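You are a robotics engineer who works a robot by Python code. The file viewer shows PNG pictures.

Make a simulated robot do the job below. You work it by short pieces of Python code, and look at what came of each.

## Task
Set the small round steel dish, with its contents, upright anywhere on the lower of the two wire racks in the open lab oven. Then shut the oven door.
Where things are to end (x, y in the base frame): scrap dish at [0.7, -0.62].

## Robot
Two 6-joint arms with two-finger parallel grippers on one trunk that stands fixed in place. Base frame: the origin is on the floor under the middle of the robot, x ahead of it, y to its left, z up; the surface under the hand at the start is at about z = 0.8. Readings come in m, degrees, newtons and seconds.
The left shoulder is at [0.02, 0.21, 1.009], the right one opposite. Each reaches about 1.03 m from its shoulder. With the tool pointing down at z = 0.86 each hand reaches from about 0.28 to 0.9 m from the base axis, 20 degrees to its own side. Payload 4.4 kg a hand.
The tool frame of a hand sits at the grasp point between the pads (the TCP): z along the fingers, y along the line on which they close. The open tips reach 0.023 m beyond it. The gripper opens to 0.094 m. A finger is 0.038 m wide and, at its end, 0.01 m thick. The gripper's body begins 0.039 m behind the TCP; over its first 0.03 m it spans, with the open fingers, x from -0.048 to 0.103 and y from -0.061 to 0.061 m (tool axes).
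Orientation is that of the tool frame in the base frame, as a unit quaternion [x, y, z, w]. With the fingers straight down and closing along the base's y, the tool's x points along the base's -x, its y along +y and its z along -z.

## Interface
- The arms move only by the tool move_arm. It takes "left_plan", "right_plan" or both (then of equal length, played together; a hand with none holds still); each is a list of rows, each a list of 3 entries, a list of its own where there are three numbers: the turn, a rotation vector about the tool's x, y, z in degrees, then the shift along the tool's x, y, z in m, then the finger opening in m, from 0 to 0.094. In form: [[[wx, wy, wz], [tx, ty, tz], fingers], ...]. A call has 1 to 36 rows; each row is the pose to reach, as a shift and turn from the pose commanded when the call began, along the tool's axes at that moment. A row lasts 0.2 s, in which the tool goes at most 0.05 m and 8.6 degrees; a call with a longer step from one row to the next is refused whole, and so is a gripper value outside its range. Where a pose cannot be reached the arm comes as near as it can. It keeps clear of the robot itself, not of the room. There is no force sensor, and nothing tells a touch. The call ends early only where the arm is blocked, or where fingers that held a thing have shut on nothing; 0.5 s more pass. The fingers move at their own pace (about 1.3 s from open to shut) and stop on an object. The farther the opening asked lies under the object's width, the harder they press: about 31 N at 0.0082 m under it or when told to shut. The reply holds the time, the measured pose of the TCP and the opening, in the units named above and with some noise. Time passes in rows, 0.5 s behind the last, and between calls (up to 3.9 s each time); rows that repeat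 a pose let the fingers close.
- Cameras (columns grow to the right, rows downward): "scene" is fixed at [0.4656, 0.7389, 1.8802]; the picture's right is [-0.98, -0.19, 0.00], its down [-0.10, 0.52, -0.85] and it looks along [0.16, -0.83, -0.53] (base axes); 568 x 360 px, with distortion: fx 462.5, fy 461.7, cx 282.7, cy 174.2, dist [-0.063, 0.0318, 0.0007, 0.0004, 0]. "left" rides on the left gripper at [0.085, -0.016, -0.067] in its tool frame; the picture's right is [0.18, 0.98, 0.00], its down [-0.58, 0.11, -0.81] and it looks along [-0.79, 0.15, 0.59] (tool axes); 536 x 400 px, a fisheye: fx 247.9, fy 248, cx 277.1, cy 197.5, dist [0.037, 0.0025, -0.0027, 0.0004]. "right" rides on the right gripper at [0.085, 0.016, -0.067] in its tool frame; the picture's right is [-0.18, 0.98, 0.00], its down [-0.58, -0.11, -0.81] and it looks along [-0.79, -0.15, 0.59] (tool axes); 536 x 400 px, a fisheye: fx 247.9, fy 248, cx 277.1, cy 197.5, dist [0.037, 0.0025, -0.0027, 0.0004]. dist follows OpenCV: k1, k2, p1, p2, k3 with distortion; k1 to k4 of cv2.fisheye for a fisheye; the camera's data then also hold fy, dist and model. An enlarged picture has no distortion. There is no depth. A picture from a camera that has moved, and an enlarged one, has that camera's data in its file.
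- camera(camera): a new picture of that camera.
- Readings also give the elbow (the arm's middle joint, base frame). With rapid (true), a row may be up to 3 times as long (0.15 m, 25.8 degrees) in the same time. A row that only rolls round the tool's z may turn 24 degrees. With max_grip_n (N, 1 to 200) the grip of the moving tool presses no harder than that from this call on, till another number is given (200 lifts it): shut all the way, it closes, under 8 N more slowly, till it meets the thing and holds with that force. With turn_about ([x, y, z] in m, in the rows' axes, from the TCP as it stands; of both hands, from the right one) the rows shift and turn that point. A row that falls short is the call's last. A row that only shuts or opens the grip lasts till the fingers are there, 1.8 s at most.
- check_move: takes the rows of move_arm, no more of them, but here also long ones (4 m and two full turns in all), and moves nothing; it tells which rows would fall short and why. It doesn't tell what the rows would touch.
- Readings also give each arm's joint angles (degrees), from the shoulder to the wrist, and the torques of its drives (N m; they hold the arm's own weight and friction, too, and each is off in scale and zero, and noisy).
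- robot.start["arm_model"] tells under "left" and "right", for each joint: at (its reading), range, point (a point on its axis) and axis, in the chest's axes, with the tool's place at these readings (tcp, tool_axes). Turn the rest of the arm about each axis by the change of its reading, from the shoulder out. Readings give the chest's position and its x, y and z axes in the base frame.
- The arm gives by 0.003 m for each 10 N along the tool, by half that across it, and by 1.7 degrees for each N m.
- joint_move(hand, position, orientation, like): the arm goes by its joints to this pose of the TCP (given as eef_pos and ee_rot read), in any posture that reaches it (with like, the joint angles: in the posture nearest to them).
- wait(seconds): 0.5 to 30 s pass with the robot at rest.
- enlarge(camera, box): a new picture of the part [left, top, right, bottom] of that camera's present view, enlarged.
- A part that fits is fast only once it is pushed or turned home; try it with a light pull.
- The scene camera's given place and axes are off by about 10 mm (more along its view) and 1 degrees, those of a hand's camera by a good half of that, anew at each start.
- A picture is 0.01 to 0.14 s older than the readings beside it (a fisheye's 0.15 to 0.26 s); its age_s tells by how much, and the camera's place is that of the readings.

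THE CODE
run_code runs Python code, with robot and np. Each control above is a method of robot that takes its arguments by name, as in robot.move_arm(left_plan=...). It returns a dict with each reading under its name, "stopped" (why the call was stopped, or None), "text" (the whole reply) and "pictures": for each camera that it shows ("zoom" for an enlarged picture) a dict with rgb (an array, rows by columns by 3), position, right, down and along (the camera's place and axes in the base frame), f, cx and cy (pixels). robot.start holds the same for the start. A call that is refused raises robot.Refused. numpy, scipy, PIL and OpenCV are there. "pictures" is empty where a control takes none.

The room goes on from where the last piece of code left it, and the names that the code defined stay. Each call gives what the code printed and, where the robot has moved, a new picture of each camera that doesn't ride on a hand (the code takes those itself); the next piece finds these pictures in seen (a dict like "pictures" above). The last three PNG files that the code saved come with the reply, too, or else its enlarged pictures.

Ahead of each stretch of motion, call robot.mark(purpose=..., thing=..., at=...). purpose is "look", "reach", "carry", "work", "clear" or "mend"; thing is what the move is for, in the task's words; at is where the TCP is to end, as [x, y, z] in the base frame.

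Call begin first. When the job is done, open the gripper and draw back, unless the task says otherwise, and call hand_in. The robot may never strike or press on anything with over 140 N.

Request:
begin()

```text
The code runs in /workdir/runs/start0.
time: 0.0
left_eef_pos: [0.3592, -0.0778, 1.3868]
left_ee_rot: [0.267, 0.964, 0.0, 0.001]
left_width: 0.094
left_joint angles: [-60.7, 19.3, 0.0, 79.8, -9.9, 98.4, 29.7]
left_joint torques: [-3.44, -13.49, 0.36, -10.71, -1.12, -0.05, -0.13]
left_elbow: [0.1128, 0.2007, 1.4695]
right_eef_pos: [0.4176, -0.4759, 1.3744]
right_ee_rot: [0.267, 0.964, 0.0, 0.001]
right_width: 0.0939
right_joint angles: [-0.3, 0.6, 0.0, 78.7, -20.4, 100.2, 27.6]
right_joint torques: [-4.47, -12.73, 0.23, -9.78, -1.14, -0.06, 0.04]
right_elbow: [0.0662, -0.3697, 1.449]
chest position: [-0.0004, 0.0009, 1.0095]
chest axes: [[1.0, 0.0, 0.0], [0.0, 1.0, 0.0], [0.0, 0.0, 1.0]]
at 0 s; pictures: scene
```

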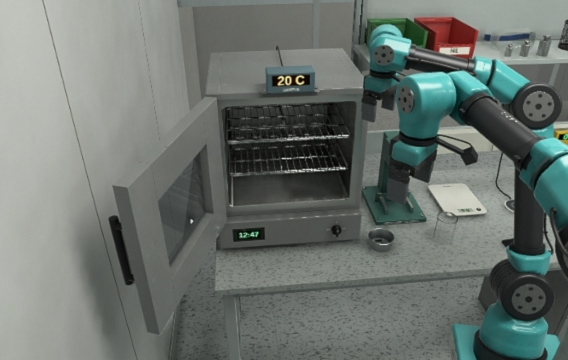

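```python
import json
from PIL import Image
print({k:v for k,v in robot.start.items() if k not in('pictures','text')})
print(robot.start['pictures'].keys())
print({k:v for k,v in robot.start['pictures']['scene'].items() if k!='rgb'})
def save(p,name,s=1):
    im=Image.fromarray(np.asarray(p['rgb']).astype(np.uint8))
    if s!=1: im=im.resize((int(im.width*s),int(im.height*s)),Image.LANCZOS)
    im.save(name)
S0=robot.start['pictures']['scene']
save(S0,'s0.png',2)
r=robot.camera(camera='left');L0=r['pictures']['left'];save(L0,'l0.png',2)
print({k:v for k,v in L0.items() if k!='rgb'})
r=robot.camera(camera='right');R0=r['pictures']['right'];save(R0,'r0.png',2)
print({k:v for k,v in R0.items() if k!='rgb'})
```

```text
{'stopped': None, 'time': 0.0, 'left_eef_pos': [0.3592, -0.0778, 1.3868], 'left_ee_rot': [0.267, 0.964, 0.0, 0.001], 'left_width': 0.094, 'left_joint angles': [-60.7, 19.3, 0.0, 79.8, -9.9, 98.4, 29.7], 'left_joint torques': [-3.44, -13.49, 0.36, -10.71, -1.12, -0.05, -0.13], 'left_elbow': [0.1128, 0.2007, 1.4695], 'right_eef_pos': [0.4176, -0.4759, 1.3744], 'right_ee_rot': [0.267, 0.964, 0.0, 0.001], 'right_width': 0.0939, 'right_joint angles': [-0.3, 0.6, 0.0, 78.7, -20.4, 100.2, 27.6], 'right_joint torques': [-4.47, -12.73, 0.23, -9.78, -1.14, -0.06, 0.04], 'right_elbow': [0.0662, -0.3697, 1.449], 'chest position': [-0.0004, 0.0009, 1.0095], 'chest axes': [[1.0, 0.0, 0.0], [0.0, 1.0, 0.0], [0.0, 0.0, 1.0]], 'arm_model': {'left': {'at': [-60.68, 19.25, 0.0, 79.78, -9.87, 98.41, 29.7], 'range': [[-129.0, 129.0], [-84.0, 118.0], [0.0, 0.0], [2.0, 147.0], [-164.0, 164.0], [-115.0, 115.0], [-172.0, 172.0]], 'point': [[0.02, 0.1484, -0.1677], [0.02, 0.2096, 0.0], [0.0427, 0.2171, 0.1382], [0.1145, 0.1984, 0.4597], [0.175, 0.1047, 0.5171], [0.3584, -0.078, 0.5545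], [0.3585, -0.0781, 0.4845]], 'axis': [[0.0, 0.3429, 0.9394], [0.8719, 0.4601, -0.1679], [0.0, 0.0, 0.0], [0.8719, 0.4601, -0.1679], [-0.4837, 0.8627, -0.1477], [0.8722, 0.4892, 0.0016], [-0.0021, 0.0005, 1.0]], 'slides': [False, False, False, False, False, False, False], 'tcp': [0.3588, -0.0781, 0.3775], 'tool_axes': [[-0.8571, 0.5151, -0.002], [0.5151, 0.8571, 0.0006], [0.0021, -0.0005, -1.0]]}, 'right': {'at': [-0.35, 0.57, 0.0, 78.66, -20.39, 100.23, 27.62], 'range': [[-129.0, 129.0], [-84.0, 118.0], [0.0, 0.0], [2.0, 147.0], [-164.0, 164.0], [-115.0, 115.0], [-172.0, 172.0]], 'point': [[0.02, -0.1484, -0.1677], [0.02, -0.2096, 0.0], [0.0214, -0.2577, 0.1318], [0.0656, -0.3696, 0.4389], [0.1744, -0.3903, 0.4978], [0.4177, -0.4756, 0.5426], [0.4177, -0.4756, 0.4726]], 'axis': [[0.0, 0.3429, -0.9394], [-0.006, 0.9394, 0.3429], [0.0, 0.0, 0.0], [-0.006, 0.9394, 0.3429], [0.9824, -0.0585, 0.1776], [0.0595, 0.9982, 0.0], [0.0, 0.0, -1.0]], 'slides': [False, False, False, False, False, False, False], 'tcp': [0.4177, -0.4756, 0.3656], 'tool_axes': [[-0.8569, 0.5155, 0.0], [0.5155, 0.8569, 0.0], [0.0, 0.0, -1.0]]}}}
dict_keys(['scene', 'right', 'left'])
{'position': array([0.4656, 0.7389, 1.8802]), 'right': array([-0.9826, -0.1859,  0.    ]), 'down': array([-0.0983,  0.5197, -0.8487]), 'along': array([ 0.1578, -0.8339, -0.5289]), 'f': 462.5, 'cx': 282.7, 'cy': 174.2, 'fy': 461.7, 'dist': array([-0.063 ,  0.0318,  0.0007,  0.0004,  0.    ]), 'model': 'radial', 'age_s': 0.12}
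{'position': array([ 0.278 , -0.0479,  1.4524]), 'right': array([ 0.3485,  0.9373, -0.0016]), 'down': array([ 0.553 , -0.2043,  0.8077]), 'along': array([ 0.7567, -0.2824, -0.5896]), 'f': 247.9, 'cx': 277.1, 'cy': 197.5, 'fy': 248.0, 'dist': array([ 0.037 ,  0.0025, -0.0027,  0.0004]), 'model': 'fisheye', 'age_s': 0.205}
{'position': array([ 0.3525, -0.4183,  1.4414]), 'right': array([ 6.637e-01,  7.480e-01, -3.000e-04]), 'down': array([ 0.4437, -0.3935,  0.8052]), 'along': array([ 0.6021, -0.5345, -0.593 ]), 'f': 247.9, 'cx': 277.1, 'cy': 197.5, 'fy': 248.0, 'dist': array([ 0.037 ,  0.0025, -0.0027,  0.0004]), 'model': 'fisheye', 'age_s': 0.194}
at 0 s; pictures: s0.png, l0.png, r0.png
```

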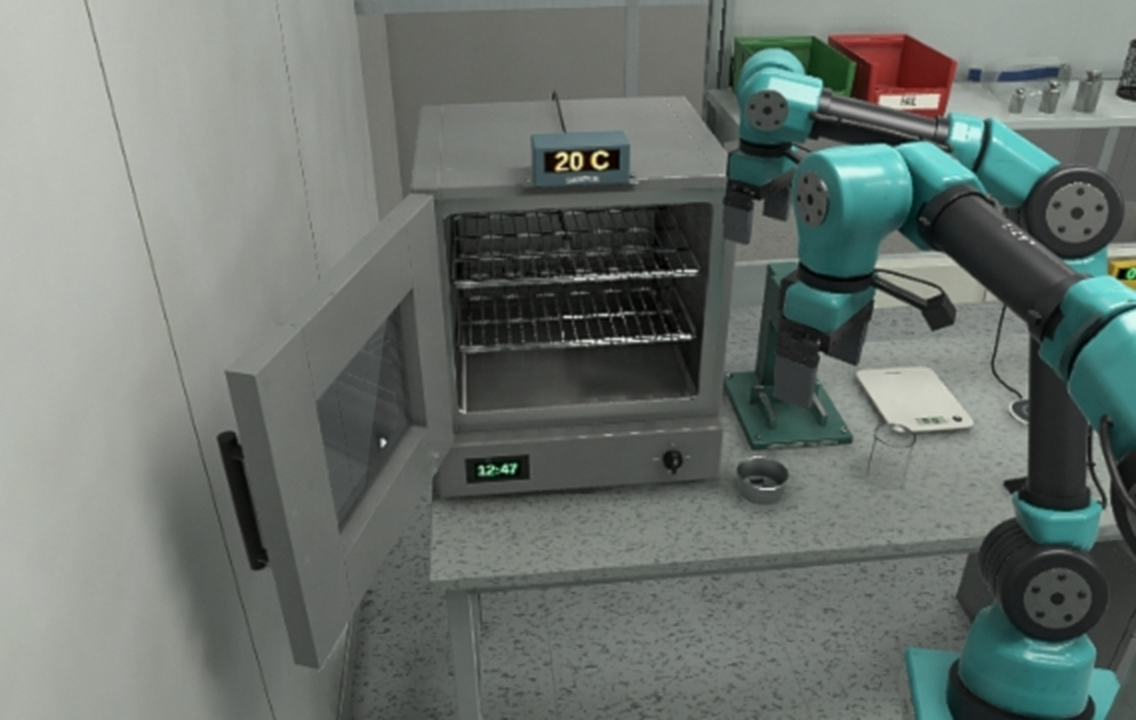

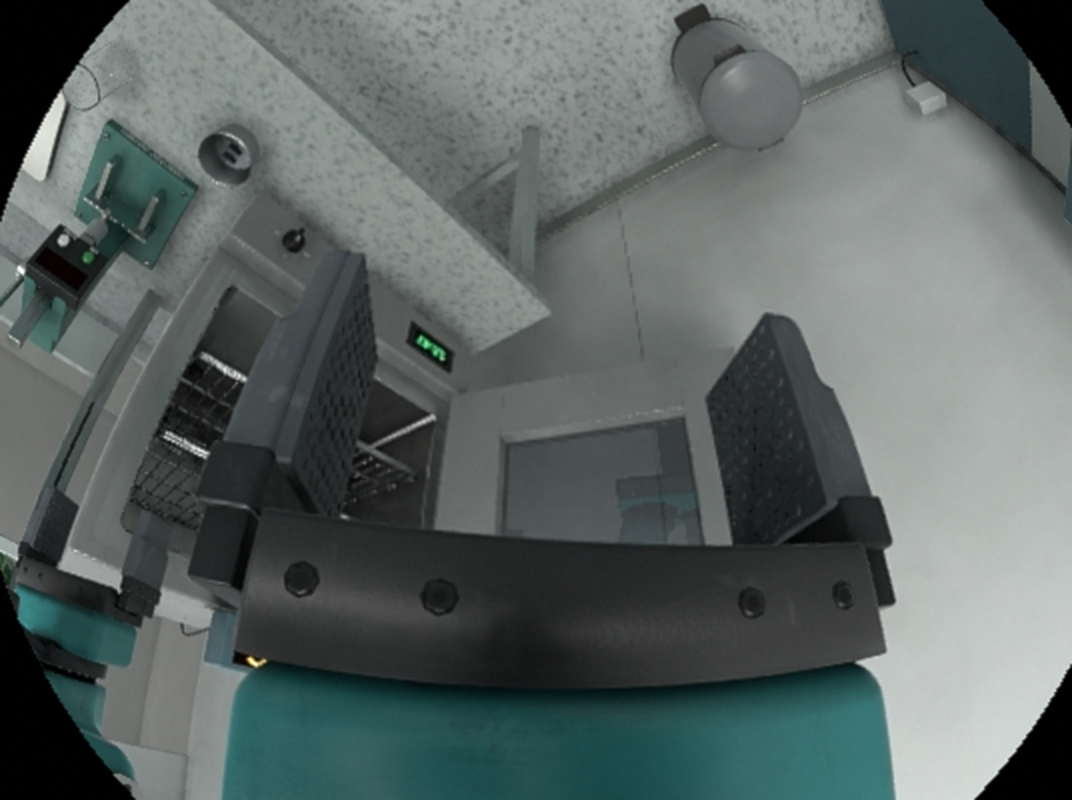

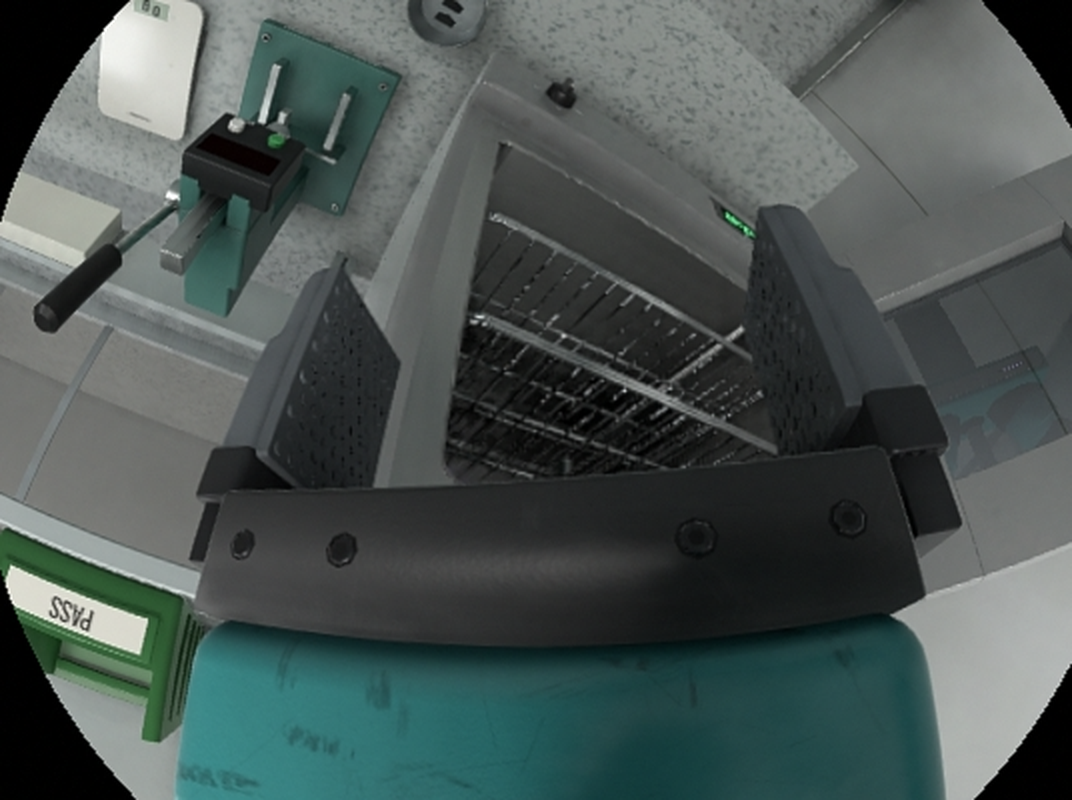

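```python
def enl(cam,box,name):
    r=robot.enlarge(camera=cam,box=box)
    p=r['pictures']['zoom']; save(p,name)
    print(name,p['rgb'].shape,{k:v for k,v in p.items() if k!='rgb'})
    return p
Z1=enl('scene',[190,80,390,260],'z1.png')
Z2=enl('scene',[350,205,420,265],'z2.png')
Z3=enl('scene',[90,80,290,345],'z3.png')
```

```text
z1.png (357, 568, 3) {'position': array([0.4656, 0.7389, 1.8802]), 'right': array([-0.9826, -0.1859,  0.    ]), 'down': array([-0.0983,  0.5197, -0.8487]), 'along': array([ 0.1578, -0.8339, -0.5289]), 'f': 911.8, 'cx': 269.4, 'cy': 187.1, 'age_s': 0.12}
z2.png (357, 568, 3) {'position': array([0.4656, 0.7389, 1.8802]), 'right': array([-0.9826, -0.1859,  0.    ]), 'down': array([-0.0983,  0.5197, -0.8487]), 'along': array([ 0.1578, -0.8339, -0.5289]), 'f': 2725.1, 'cx': -322.1, 'cy': -182.3, 'age_s': 0.12}
z3.png (357, 568, 3) {'position': array([0.4656, 0.7389, 1.8802]), 'right': array([-0.9826, -0.1859,  0.    ]), 'down': array([-0.0983,  0.5197, -0.8487]), 'along': array([ 0.1578, -0.8339, -0.5289]), 'f': 613.1, 'cx': 404.2, 'cy': 126.7, 'age_s': 0.12}
at 0 s; pictures: z1.png, z2.png, z3.png
```

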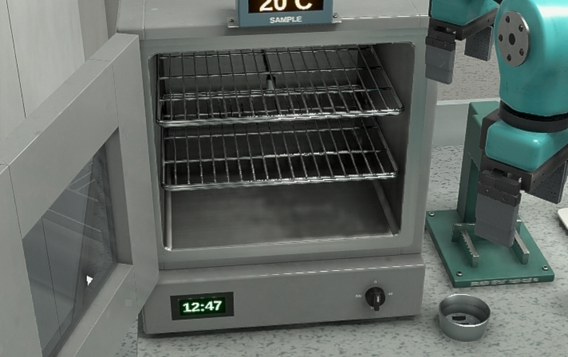

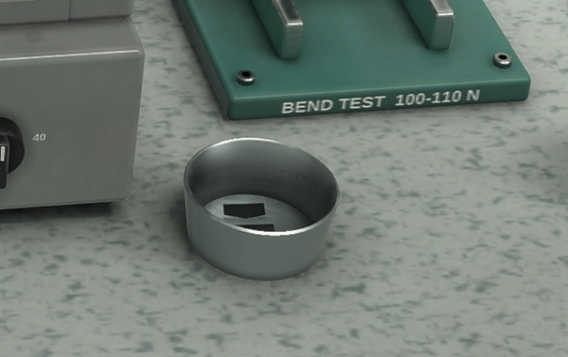

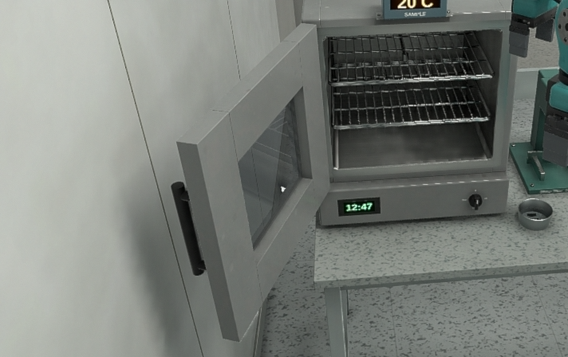

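```python
import cv2
def ray(p,u,v):
    f=p['f'];fy=p.get('fy',f)
    K=np.array([[f,0,p['cx']],[0,fy,p['cy']],[0,0,1.]])
    pt=np.array([[[u,v]]],float)
    m=p.get('model')
    if m=='fisheye':
        xd=np.array([(u-p['cx'])/f,(v-p['cy'])/fy]);td=np.linalg.norm(xd);k=p['dist'];t=td
        for _ in range(30): t=td/(1+k[0]*t**2+k[1]*t**4+k[2]*t**6+k[3]*t**8)
        d=np.array([*(xd/max(td,1e-9)*np.sin(t)),np.cos(t)])
    elif m=='radial':
        x=cv2.undistortPoints(pt,K,np.array(p['dist'],float))[0,0]; d=np.array([x[0],x[1],1])
    else: d=np.array([(u-p['cx'])/f,(v-p['cy'])/fy,1])
    w=d[0]*np.array(p['right'])+d[1]*np.array(p['down'])+d[2]*np.array(p['along'])
    return np.array(p['position'],float),w/np.linalg.norm(w)
def proj(p,X):
    X=np.asarray(X,float)-p['position']
    c=np.stack([X@p['right'],X@p['down'],X@p['along']],-1)
    f=p['f'];fy=p.get('fy',f);m=p.get('model')
    if m=='fisheye':
        r=np.linalg.norm(c[...,:2],axis=-1);t=np.arctan2(r,c[...,2]);k=p['dist']
        td=t*(1+k[0]*t**2+k[1]*t**4+k[2]*t**6+k[3]*t**8)
        x=c[...,0]/r*td;y=c[...,1]/r*td
    else:
        x=c[...,0]/c[...,2];y=c[...,1]/c[...,2]
        if m=='radial':
            k1,k2,p1,p2,k3=p['dist'];r2=x*x+y*y;s=1+k1*r2+k2*r2**2+k3*r2**3
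            x,y=x*s+2*p1*x*y+p2*(r2+2*x*x),y*s+p1*(r2+2*y*y)+2*p2*x*y
    return np.stack([x*f+p['cx'],y*fy+p['cy']],-1)
def onz(p,u,v,z):
    o,d=ray(p,u,v);return o+d*(z-o[2])/d[2]
def tri(*obs):
    A=np.zeros((3,3));b=np.zeros(3);rs=[ray(*o) for o in obs]
    for o,d in rs:
        M=np.eye(3)-np.outer(d,d);A+=M;b+=M@o
    X=np.linalg.solve(A,b)
    return X,[round(float(np.linalg.norm(np.cross(X-o,d))),4) for o,d in rs]
np.set_printoptions(precision=4,suppress=True)
ZL1=enl('left',[80,45,150,110],'a.png')
ZR1=enl('right',[190,0,300,80],'b.png')
ZR2=enl('right',[200,20,400,250],'c.png')
```

```text
a.png (536, 536, 3) {'position': array([ 0.278 , -0.0479,  1.4524]), 'right': array([ 0.3485,  0.9373, -0.0016]), 'down': array([ 0.553 , -0.2043,  0.8077]), 'along': array([ 0.7567, -0.2824, -0.5896]), 'f': 929.6, 'cx': 1075.1, 'cy': 869.2, 'age_s': 0.205}
b.png (536, 536, 3) {'position': array([ 0.3525, -0.4183,  1.4414]), 'right': array([ 0.6637,  0.748 , -0.0003]), 'down': array([ 0.4437, -0.3935,  0.8052]), 'along': array([ 0.6021, -0.5345, -0.593 ]), 'f': 937.0, 'cx': 428.2, 'cy': 992.0, 'age_s': 0.194}
c.png (536, 536, 3) {'position': array([ 0.3525, -0.4183,  1.4414]), 'right': array([ 0.6637,  0.748 , -0.0003]), 'down': array([ 0.4437, -0.3935,  0.8052]), 'along': array([ 0.6021, -0.5345, -0.593 ]), 'f': 460.8, 'cx': 207.0, 'cy': 429.1, 'age_s': 0.194}
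at 0 s; pictures: a.png, b.png, c.png
```

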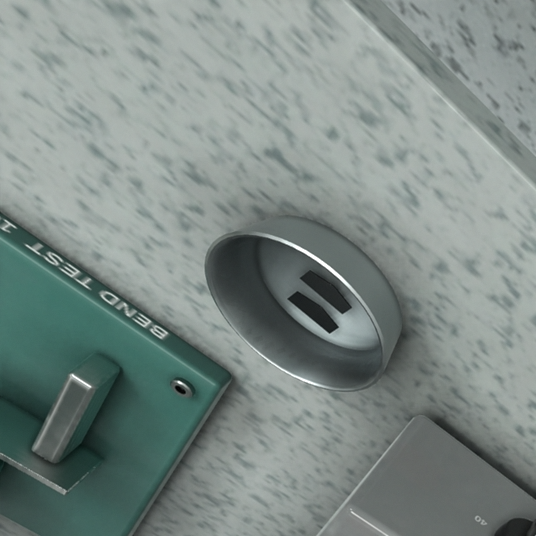

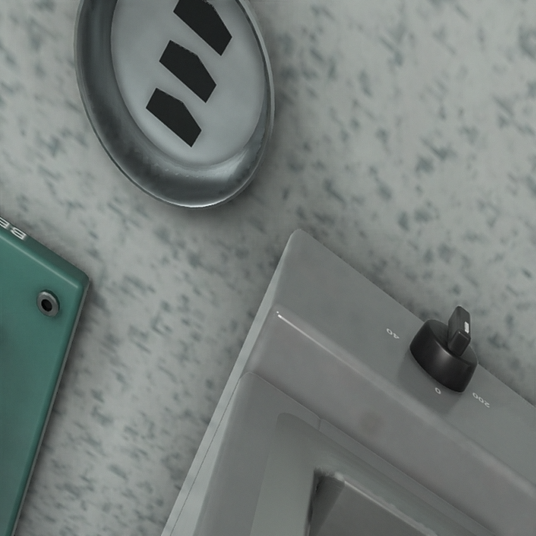

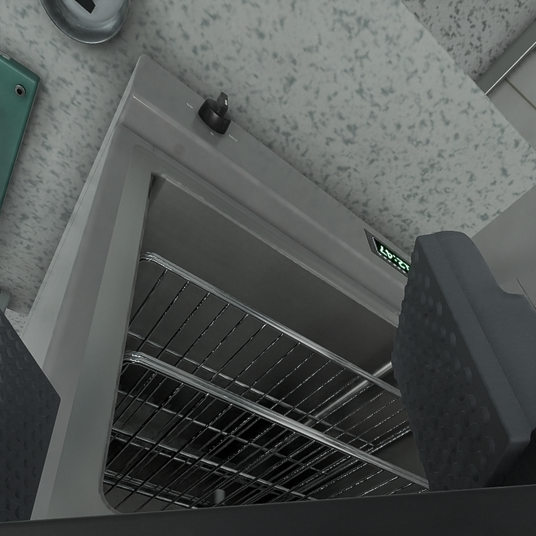

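```python
print(tri((Z2,246,76),(ZL1,181,388),(ZR1,48,303)))
print(tri((ZL1,181,388),(ZR1,48,303)))
print(tri((Z2,138,51),(ZL1,352,511),(ZR1,279,313)))
print(tri((Z2,131,199),(ZL1,420,415),(ZR1,299,228)))
Z4=enl('scene',[290,90,380,180],'z4.png');save(Z4,'z4.png',2)
Z5=enl('scene',[195,90,285,180],'z5.png');save(Z5,'z5.png',2)
Z6=enl('scene',[200,170,380,300],'z6.png');save(Z6,'z6.png',2)
```

```text
(array([ 0.3616, -0.7104,  0.8183]), [0.01, 0.0116, 0.0065])
(array([ 0.3571, -0.6902,  0.8534]), [0.0014, 0.0014])
(array([ 0.4354, -0.5848,  0.9197]), [0.0086, 0.0108, 0.006])
(array([ 0.4314, -0.5818,  0.8115]), [0.0089, 0.0121, 0.0053])
z4.png (357, 568, 3) {'position': array([0.4656, 0.7389, 1.8802]), 'right': array([-0.9826, -0.1859,  0.    ]), 'down': array([-0.0983,  0.5197, -0.8487]), 'along': array([ 0.1578, -0.8339, -0.5289]), 'f': 1823.7, 'cx': 76.8, 'cy': 334.3, 'age_s': 0.12}
z5.png (357, 568, 3) {'position': array([0.4656, 0.7389, 1.8802]), 'right': array([-0.9826, -0.1859,  0.    ]), 'down': array([-0.0983,  0.5197, -0.8487]), 'along': array([ 0.1578, -0.8339, -0.5289]), 'f': 1825.3, 'cx': 453.3, 'cy': 334.3, 'age_s': 0.12}
z6.png (357, 568, 3) {'position': array([0.4656, 0.7389, 1.8802]), 'right': array([-0.9826, -0.1859,  0.    ]), 'down': array([-0.0983,  0.5197, -0.8487]), 'along': array([ 0.1578, -0.8339, -0.5289]), 'f': 1261.9, 'cx': 263.9, 'cy': 11.4, 'age_s': 0.12}
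at 0 s; pictures: z4.png, z5.png, z6.png
```

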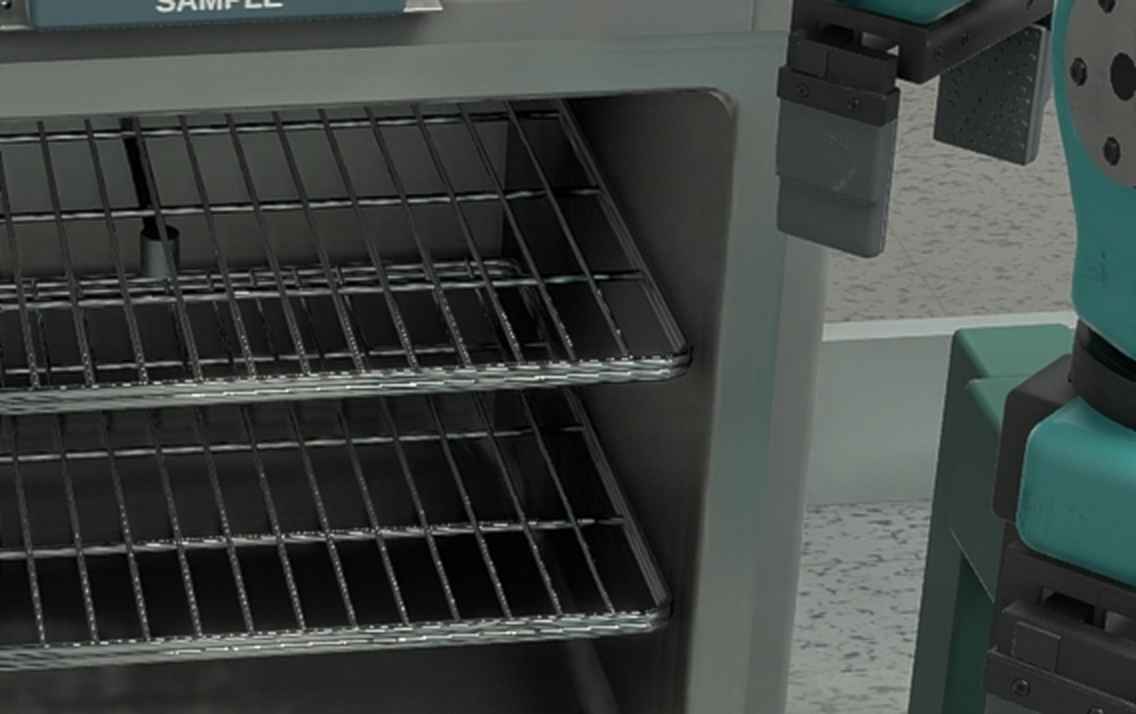

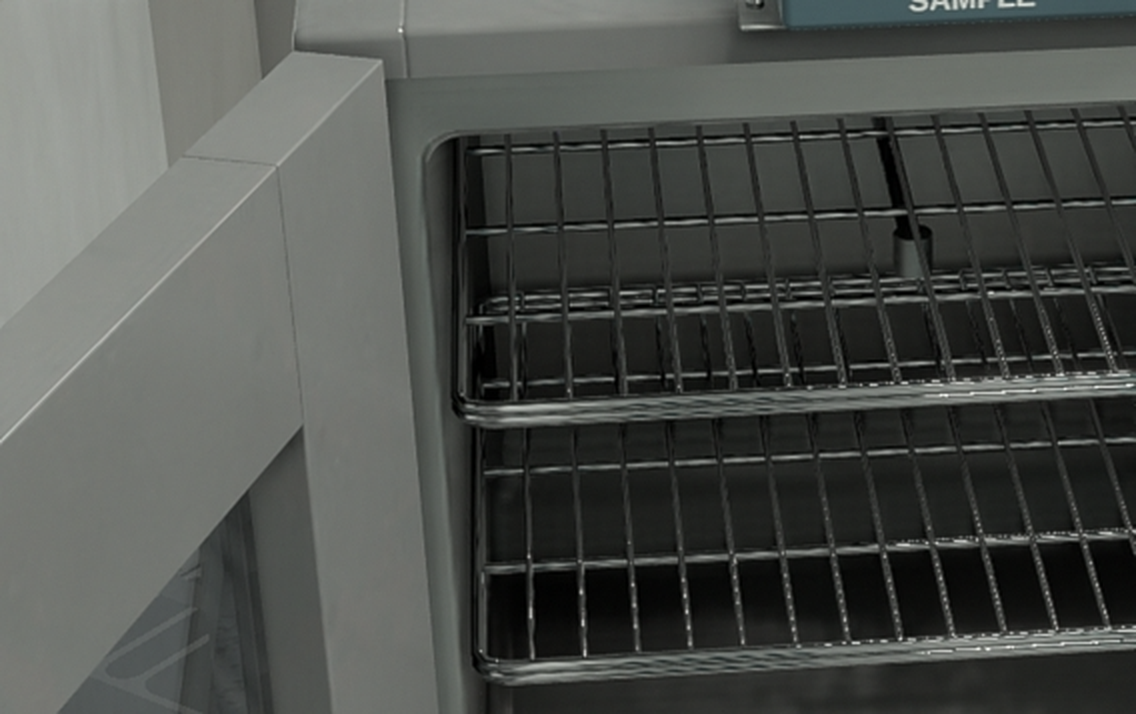

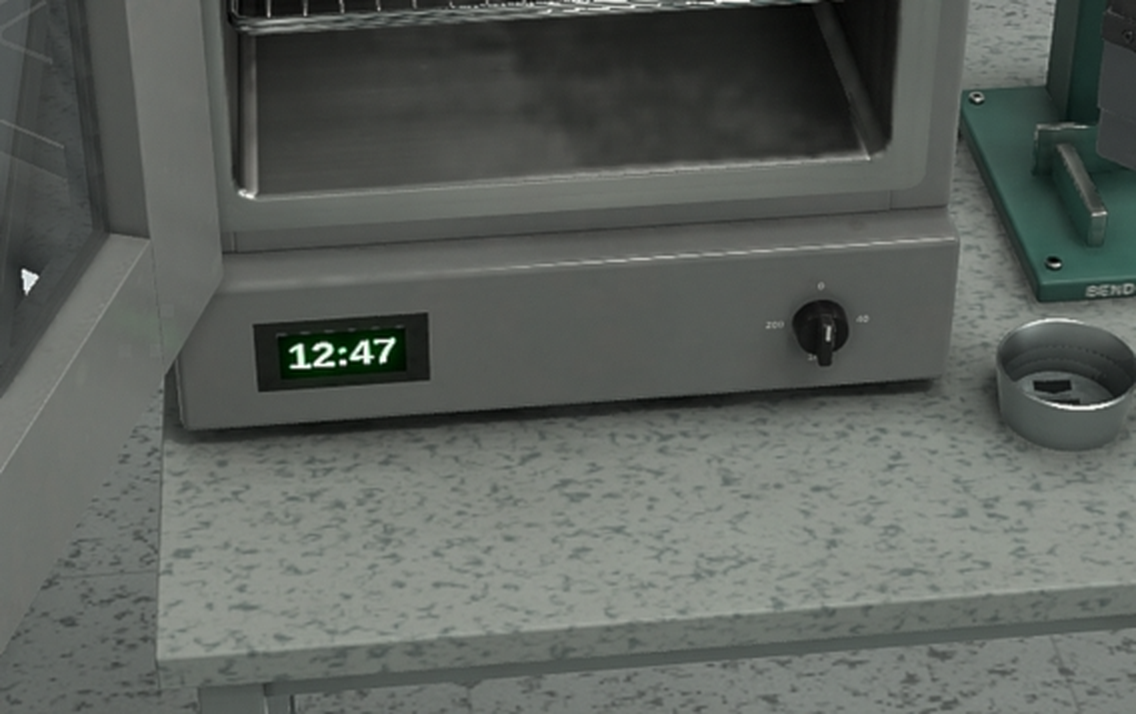

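```python
ZR3=enl('right',[220,90,330,240],'a.png');save(ZR3,'a.png',2)
ZL2=enl('left',[170,110,300,270],'b.png');save(ZL2,'b.png',2)
ZL3=enl('left',[50,90,170,270],'c.png');save(ZL3,'c.png',2)
```

```text
a.png (536, 536, 3) {'position': array([ 0.3525, -0.4183,  1.4414]), 'right': array([ 0.6637,  0.748 , -0.0003]), 'down': array([ 0.4437, -0.3935,  0.8052]), 'along': array([ 0.6021, -0.5345, -0.593 ]), 'f': 834.5, 'cx': 275.7, 'cy': 389.4, 'age_s': 0.194}
b.png (536, 536, 3) {'position': array([ 0.278 , -0.0479,  1.4524]), 'right': array([ 0.3485,  0.9373, -0.0016]), 'down': array([ 0.553 , -0.2043,  0.8077]), 'along': array([ 0.7567, -0.2824, -0.5896]), 'f': 758.0, 'cx': 412.0, 'cy': 294.7, 'age_s': 0.205}
c.png (536, 536, 3) {'position': array([ 0.278 , -0.0479,  1.4524]), 'right': array([ 0.3485,  0.9373, -0.0016]), 'down': array([ 0.553 , -0.2043,  0.8077]), 'along': array([ 0.7567, -0.2824, -0.5896]), 'f': 513.2, 'cx': 730.1, 'cy': 326.1, 'age_s': 0.205}
at 0 s; pictures: a.png, b.png, c.png
```

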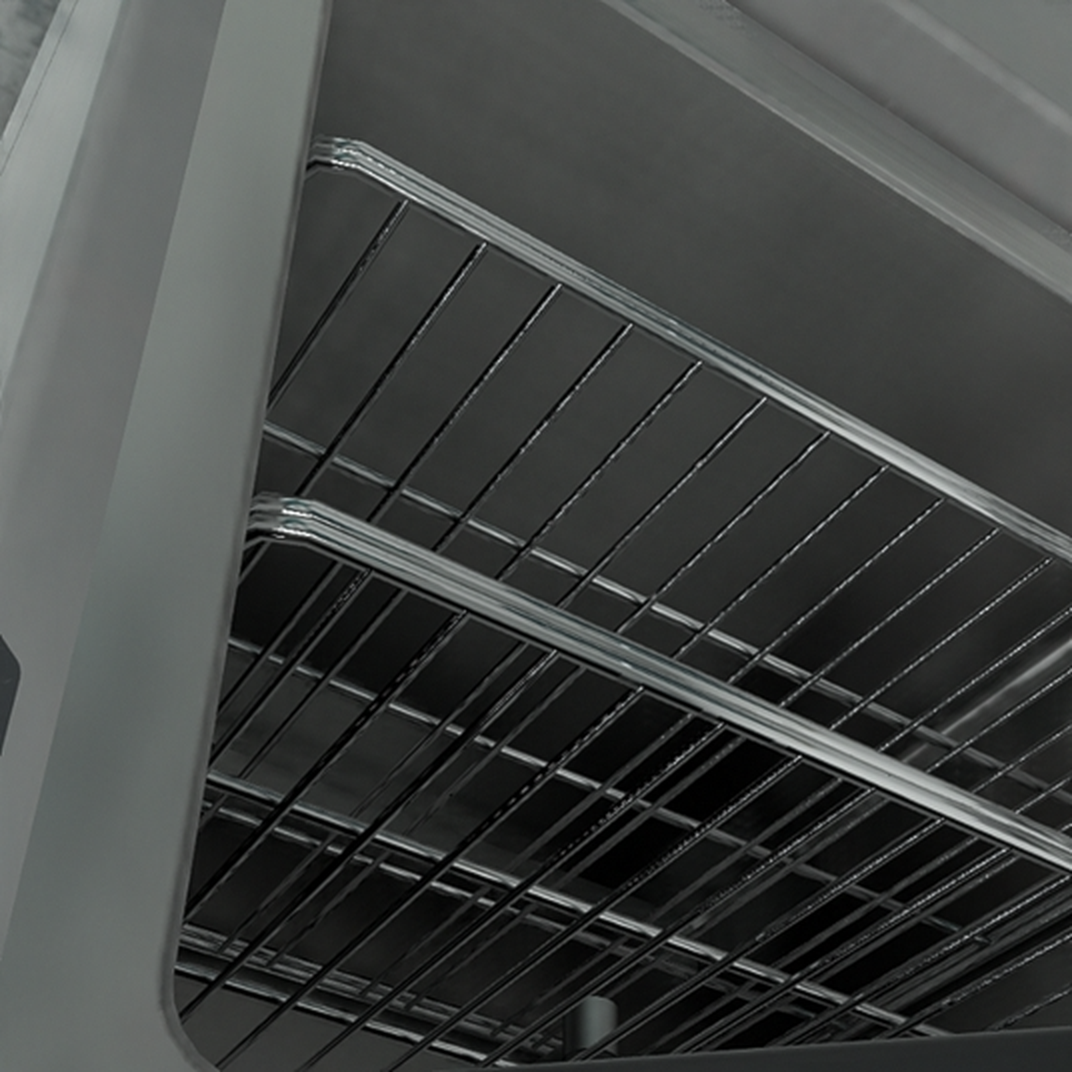

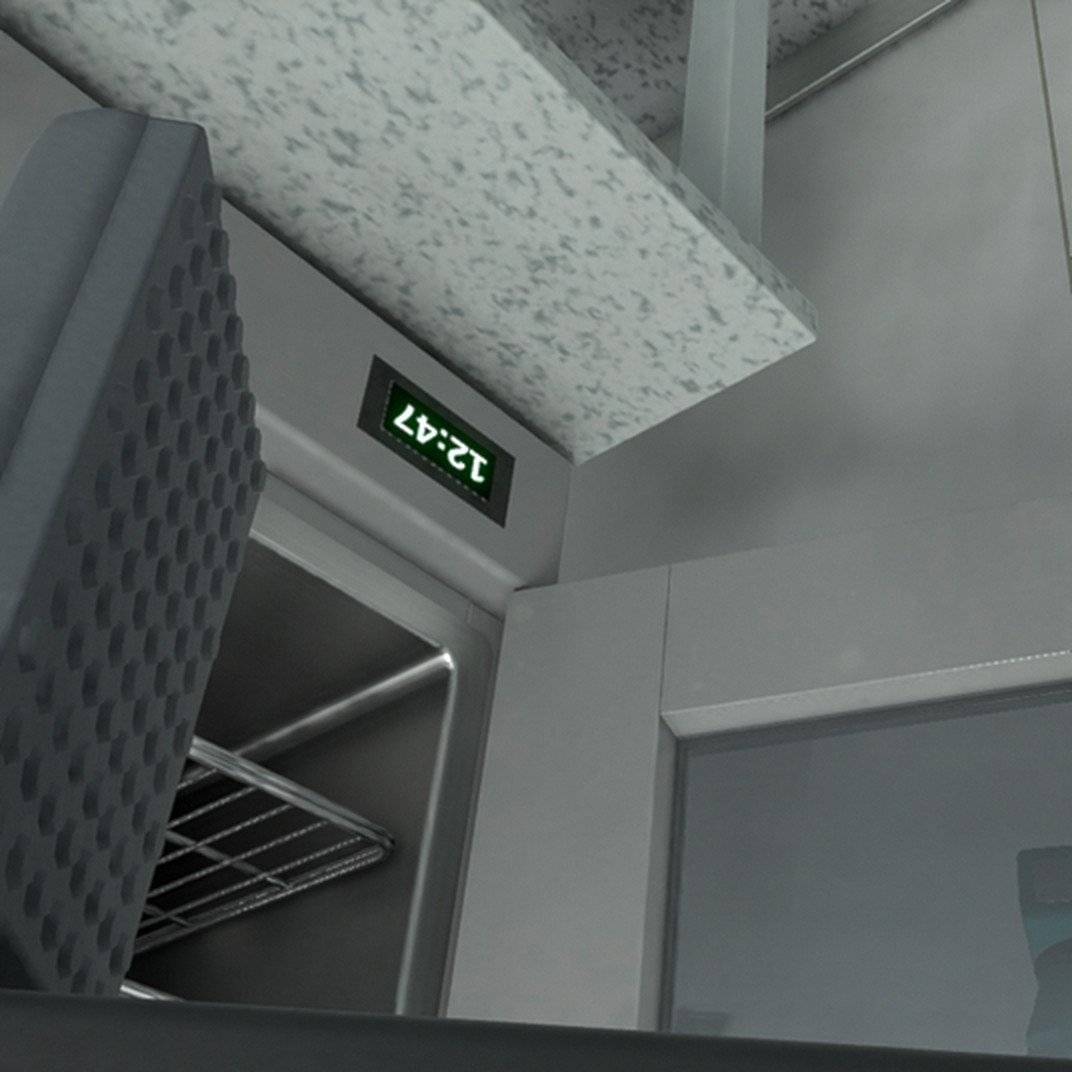

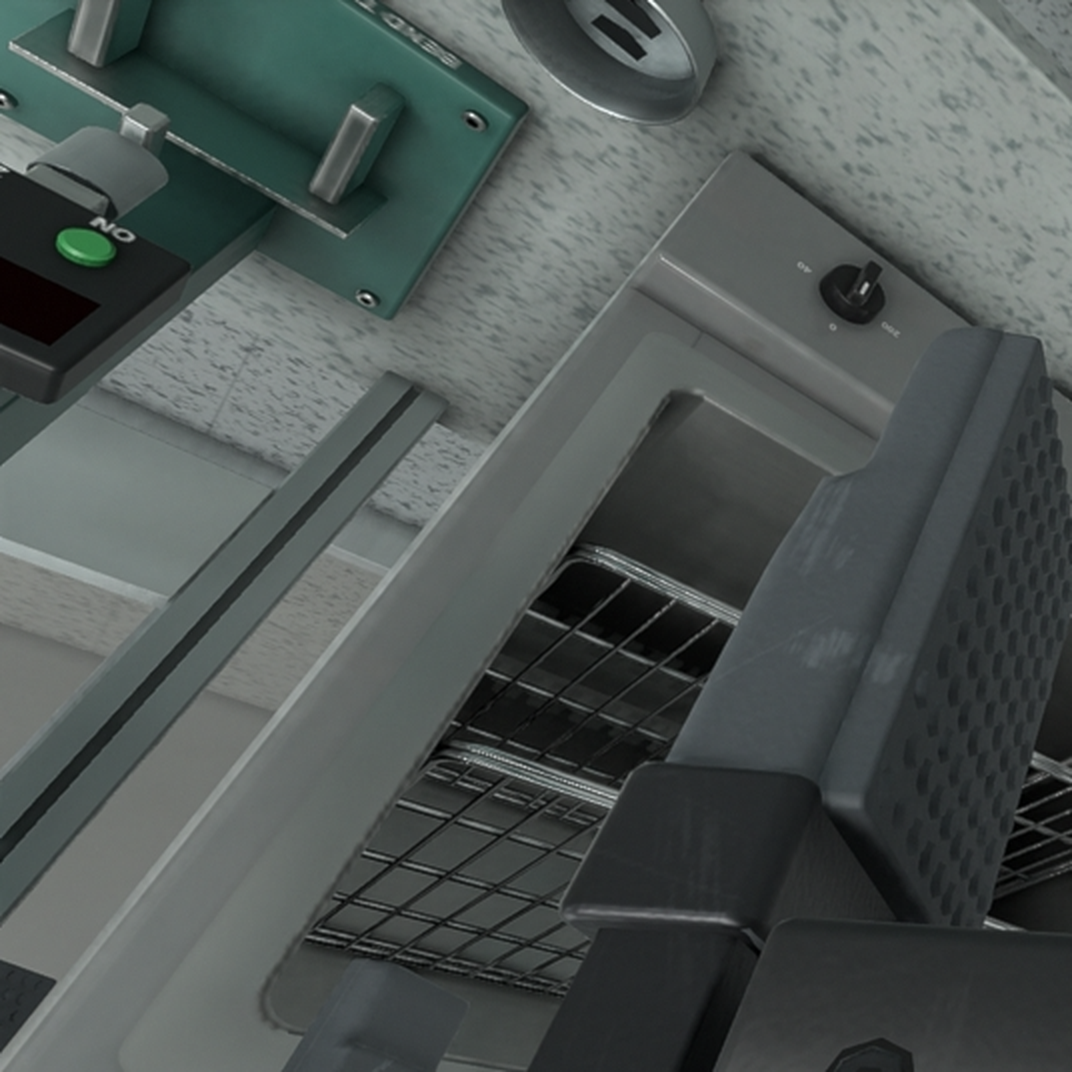

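```python
ZR4=enl('right',[340,30,536,250],'a.png');save(ZR4,'a.png',2)
ZL4=enl('left',[215,150,385,280],'b.png');save(ZL4,'b.png',2)
Z7=enl('scene',[95,160,235,340],'c.png');save(Z7,'c.png',2)
```

```text
a.png (536, 536, 3) {'position': array([ 0.3525, -0.4183,  1.4414]), 'right': array([ 0.6637,  0.748 , -0.0003]), 'down': array([ 0.4437, -0.3935,  0.8052]), 'along': array([ 0.6021, -0.5345, -0.593 ]), 'f': 216.8, 'cx': 70.9, 'cy': 464.8, 'age_s': 0.194}
b.png (536, 536, 3) {'position': array([ 0.278 , -0.0479,  1.4524]), 'right': array([ 0.3485,  0.9373, -0.0016]), 'down': array([ 0.553 , -0.2043,  0.8077]), 'along': array([ 0.7567, -0.2824, -0.5896]), 'f': 721.9, 'cx': 190.4, 'cy': 209.9, 'age_s': 0.205}
c.png (357, 568, 3) {'position': array([0.4656, 0.7389, 1.8802]), 'right': array([-0.9826, -0.1859,  0.    ]), 'down': array([-0.0983,  0.5197, -0.8487]), 'along': array([ 0.1578, -0.8339, -0.5289]), 'f': 902.9, 'cx': 516.7, 'cy': 28.0, 'age_s': 0.12}
at 0 s; pictures: a.png, b.png, c.png
```

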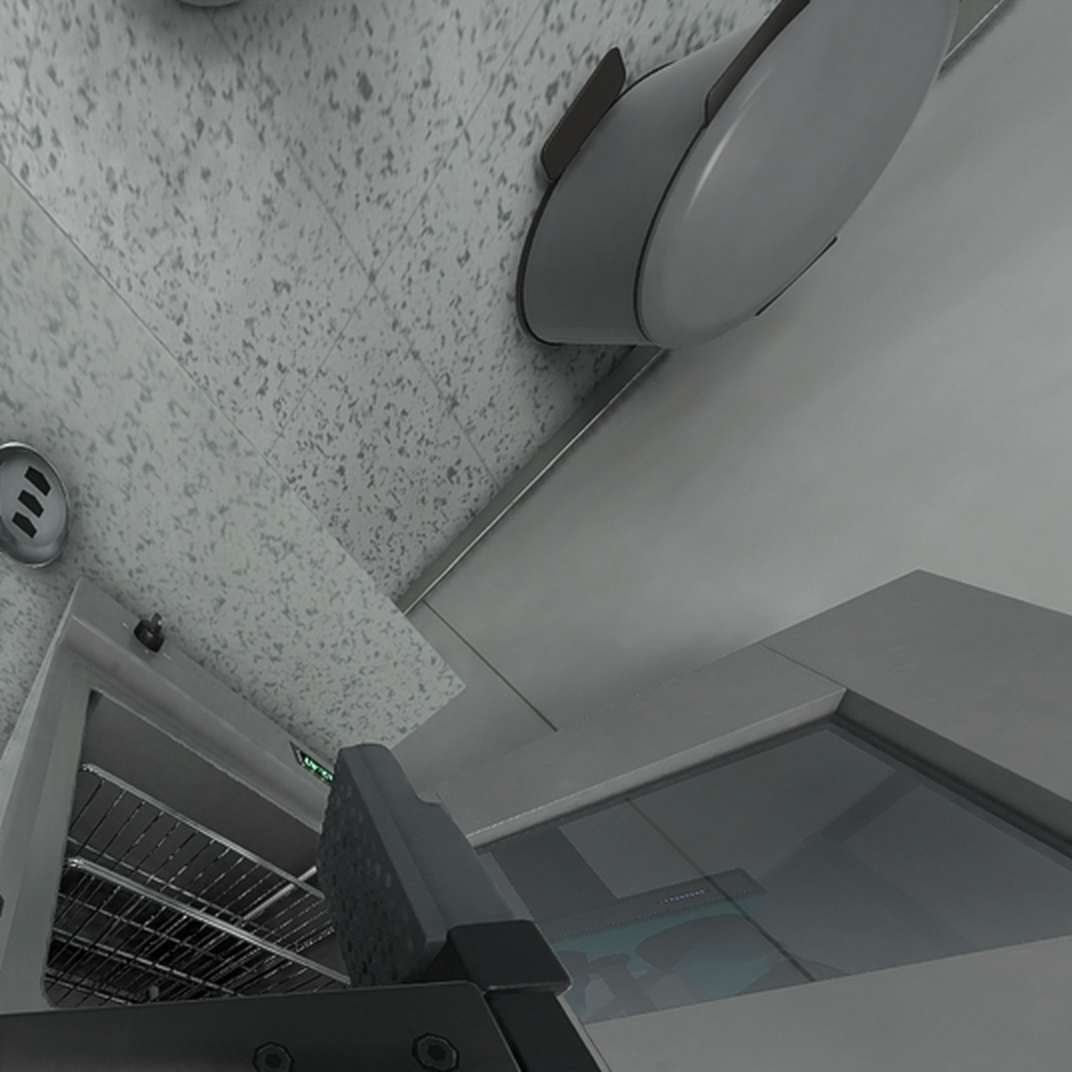

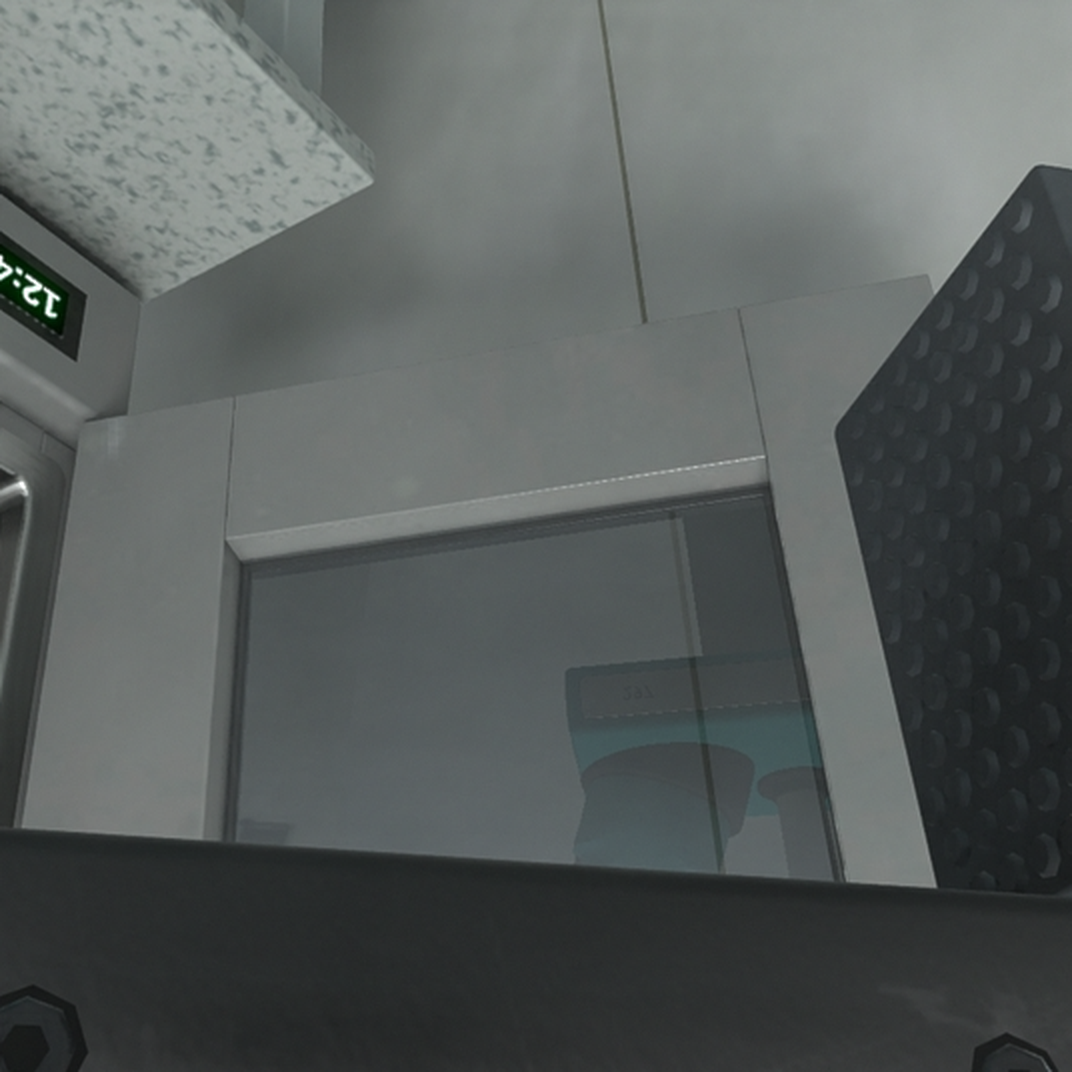

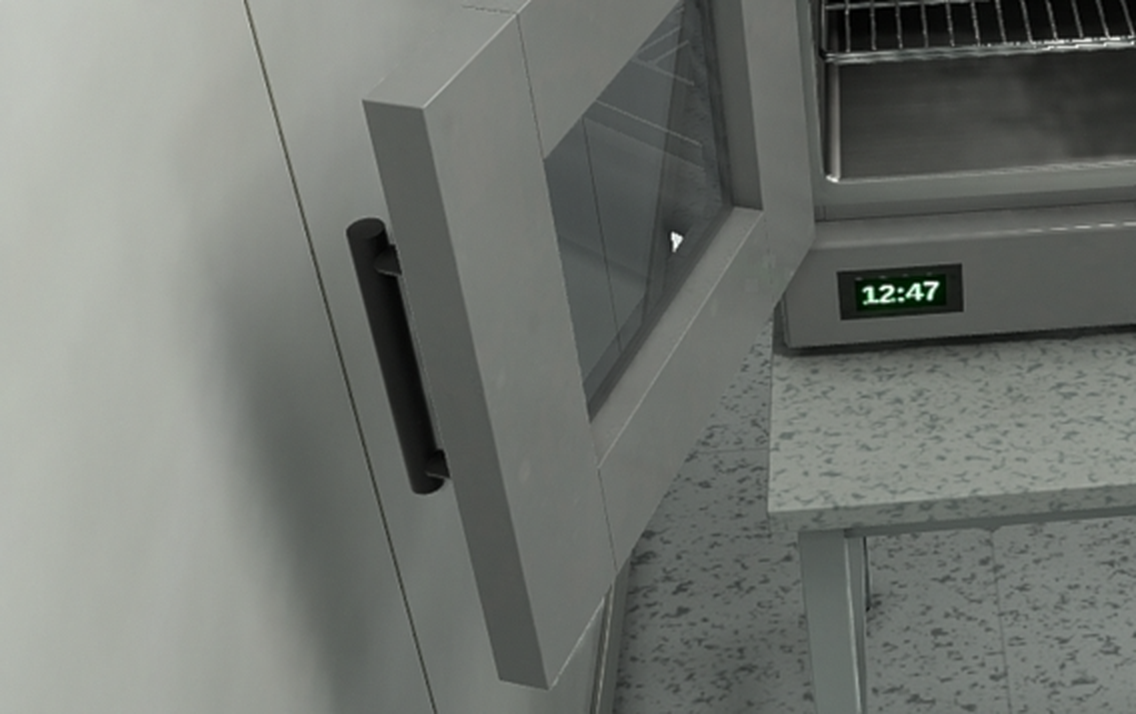

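```python
from scipy.spatial.transform import Rotation as Rot
from scipy.optimize import least_squares
def h(p,u,v): return (p,u/2-.25,v/2-.25)
st=robot.start
def pose(r,hand): return np.array(r[hand+'_eef_pos']),Rot.from_quat(r[hand+'_ee_rot'])
for p in [S0,Z1,Z2,Z3,Z4,Z5,Z6,Z7]: p['cam']='scene'
for p in [L0,ZL1,ZL2,ZL3,ZL4]: p['cam']='left'
for p in [R0,ZR1,ZR2,ZR3,ZR4]: p['cam']='right'
OBS={
'screw1':[(Z2,246,76),(ZL1,181,388),(ZR1,48,303)],
'screw2':[h(Z6,977,97),h(ZL3,367,298),h(R0,334,208)],
'd_tr':[h(Z6,428,313),h(ZL2,357,427),(ZR2,374,254)],
'd_br':[h(Z6,430,379),h(ZL2,375,354),(ZR2,364,229)],
'd_tl':[h(Z6,254,324),h(ZL2,504,527)],
'd_bl':[h(Z6,259,391),h(ZL2,515,457)],
'table':[h(Z6,157,660),h(ZL2,816,339),h(ZR4,466,689)],
'door_bf':[h(Z7,549,689),h(ZL4,929,275),h(ZR4,919,570)],
'win_bf':[h(Z7,598,467),h(ZL4,765,457),h(ZR4,846,689)],
'win_bh':[h(Z7,763,211),h(ZL4,227,538)],
'door_bh':[h(Z6,221,283),h(ZL2,514,591)],
'k0':[h(Z6,821,286),h(ZL3,833,327),(ZR1,439,391)],
'k40':[h(Z6,863,319),h(ZL3,804,267),(ZR1,393,334)],
'k200':[h(Z6,774,325),h(ZL3,891,330),(ZR1,481,399)],
'low_w1':[h(Z4,612,612),h(ZL3,630,581),h(ZR3,405,203)],
'up_w1':[h(Z4,627,355),h(ZL3,503,777),h(ZR3,368,572)],
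'low_wN':[h(Z5,531,657),h(ZL2,361,838)],
}
pr,Rr=pose(st,'right')
KNOWN=[(h(Z4,779,232),pr+Rr.apply([-.019,.057,.023])),(h(Z4,880,257),pr+Rr.apply([.019,.057,.023])),
(h(Z4,935,141),pr+Rr.apply([-.019,-.047,.023])),(h(Z4,1030,164),pr+Rr.apply([.019,-.047,.023]))]
for (p,u,v),X in KNOWN: print(proj(p,X),u,v)
CAL={c:np.zeros(6) for c in('scene','left','right')}
def cor(p,cal=None):
    c=(cal or CAL)[p['cam']]
    M=np.stack([p['right'],p['down'],p['along']],1)
    M2=M@Rot.from_rotvec(c[3:]).as_matrix()
    q=dict(p);q['position']=p['position']+M@c[:3];q['right'],q['down'],q['along']=M2.T
    return q
def BA(extra=None):
    names=list(OBS)
    x0=np.concatenate([np.zeros(18)]+[tri(*OBS[n])[0] for n in names])
    def un(x): return {'scene':x[:6],'left':x[6:12],'right':x[12:18]},{n:x[18+3*i:21+3*i] for i,n in enumerate(names)}
    def res(x):
        cal,P=un(x);r=[]
        r+=list(cal['scene']/[.007,.007,.012,.012,.012,.012])
        for c in('left','right'): r+=list(cal[c]/[.004,.004,.006,.007,.007,.007])
        for n in names:
            for p,u,v in OBS[n]: r+=list((proj(cor(p,cal),P[n])-[u,v])/0.8)
        for (p,u,v),X in KNOWN: r+=list((proj(cor(p,cal),X)-[u,v])/(p['f']*0.002/np.linalg.norm(X-p['position'])))
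        if extra: r+=extra(P)
        return np.array(r)
    s=least_squares(res,x0,loss='soft_l1')
    cal,P=un(s.x);print('cost',s.cost)
    for c in cal: print(c,cal[c][:3],np.degrees(cal[c][3:]))
    for n in names: print(n,P[n],[np.round(np.linalg.norm(proj(cor(p,cal),P[n])-[u,v]),1) for p,u,v in OBS[n]])
    return cal,P
def ex(P):
    return [(P['win_bf'][2]-P['win_bh'][2])/.001,(P['door_bf'][2]-P['door_bh'][2])/.002,(P['low_w1'][2]-P['low_wN'][2])/.002,(P['k40'][2]-P['k200'][2])/.001,(P['table'][2]-.8)/.01]
CAL,P=BA(ex)
```

```text
[396.5467  99.6953] 389.25 115.75
[443.8763 115.4121] 439.75 128.25
[475.7723  54.9082] 467.25 70.25
[522.0088  69.0951] 514.75 81.75
cost 16.60028063140883
scene [-0.0056  0.001   0.0068] [0.6587 0.4217 0.6788]
left [ 0.0012 -0.0041  0.0011] [-0.1531  0.1573 -0.0098]
right [0.0029 0.0065 0.008 ] [ 0.052   0.1545 -0.7782]
screw1 [ 0.3642 -0.7135  0.8249] [np.float64(0.3), np.float64(0.4), np.float64(0.2)]
screw2 [ 0.4215 -0.9213  0.8217] [np.float64(0.4), np.float64(0.2), np.float64(0.3)]
d_tr [ 0.7582 -0.4898  0.9022] [np.float64(0.6), np.float64(0.6), np.float64(2.5)]
d_br [ 0.7584 -0.491   0.847 ] [np.float64(0.3), np.float64(0.3), np.float64(0.1)]
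d_tl [ 0.8626 -0.4617  0.9004] [np.float64(0.3), np.float64(0.3)]
d_bl [ 0.8629 -0.4619  0.8465] [np.float64(0.4), np.float64(0.4)]
table [ 0.8762 -0.2729  0.799 ] [np.float64(0.5), np.float64(0.3), np.float64(0.5)]
door_bf [0.9167 0.0272 0.9358] [np.float64(0.2), np.float64(0.2), np.float64(0.1)]
win_bf [ 0.9098 -0.0728  1.0337] [np.float64(0.0), np.float64(0.1), np.float64(0.2)]
win_bh [ 0.8876 -0.3625  1.0337] [np.float64(0.4), np.float64(0.3)]
door_bh [ 0.8809 -0.4601  0.9337] [np.float64(1.4), np.float64(0.6)]
k0 [ 0.5181 -0.558   0.9016] [np.float64(0.3), np.float64(0.2), np.float64(0.1)]
k40 [ 0.4903 -0.566   0.8725] [np.float64(0.3), np.float64(0.3), np.float64(0.1)]
k200 [ 0.545  -0.5503  0.8725] [np.float64(0.5), np.float64(1.1), np.float64(0.6)]
low_w1 [ 0.5176 -0.6088  1.0946] [np.float64(0.4), np.float64(1.2), np.float64(0.3)]
up_w1 [ 0.5178 -0.6091  1.2149] [np.float64(0.7), np.float64(1.4), np.float64(0.2)]
low_wN [ 0.8556 -0.5137  1.0949] [np.float64(0.5), np.float64(0.5)]
at 0 s; pictures: none, as the robot has not moved
```

```python
Z8=enl('scene',[360,222,402,258],'a.png');Z8['cam']='scene';save(Z8,'a.png',2)
ZL5=enl('left',[95,58,135,96],'b.png');ZL5['cam']='left';save(ZL5,'b.png',2)
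ZR5=enl('right',[198,0,250,26],'c.png');ZR5['cam']='right';save(ZR5,'c.png',2)
```

```text
a.png (357, 568, 3) {'position': array([0.4656, 0.7389, 1.8802]), 'right': array([-0.9826, -0.1859,  0.    ]), 'down': array([-0.0983,  0.5197, -0.8487]), 'along': array([ 0.1578, -0.8339, -0.5289]), 'f': 4539.8, 'cx': -684.8, 'cy': -471.0, 'age_s': 0.12}
b.png (536, 536, 3) {'position': array([ 0.278 , -0.0479,  1.4524]), 'right': array([ 0.3485,  0.9373, -0.0016]), 'down': array([ 0.553 , -0.2043,  0.8077]), 'along': array([ 0.7567, -0.2824, -0.5896]), 'f': 1663.7, 'cx': 1657.4, 'cy': 1303.2, 'age_s': 0.205}
c.png (536, 536, 3) {'position': array([ 0.3525, -0.4183,  1.4414]), 'right': array([ 0.6637,  0.748 , -0.0003]), 'down': array([ 0.4437, -0.3935,  0.8052]), 'along': array([ 0.6021, -0.5345, -0.593 ]), 'f': 1892.4, 'cx': 778.9, 'cy': 2007.9, 'age_s': 0.194}
at 0 s; pictures: a.png, b.png, c.png
```

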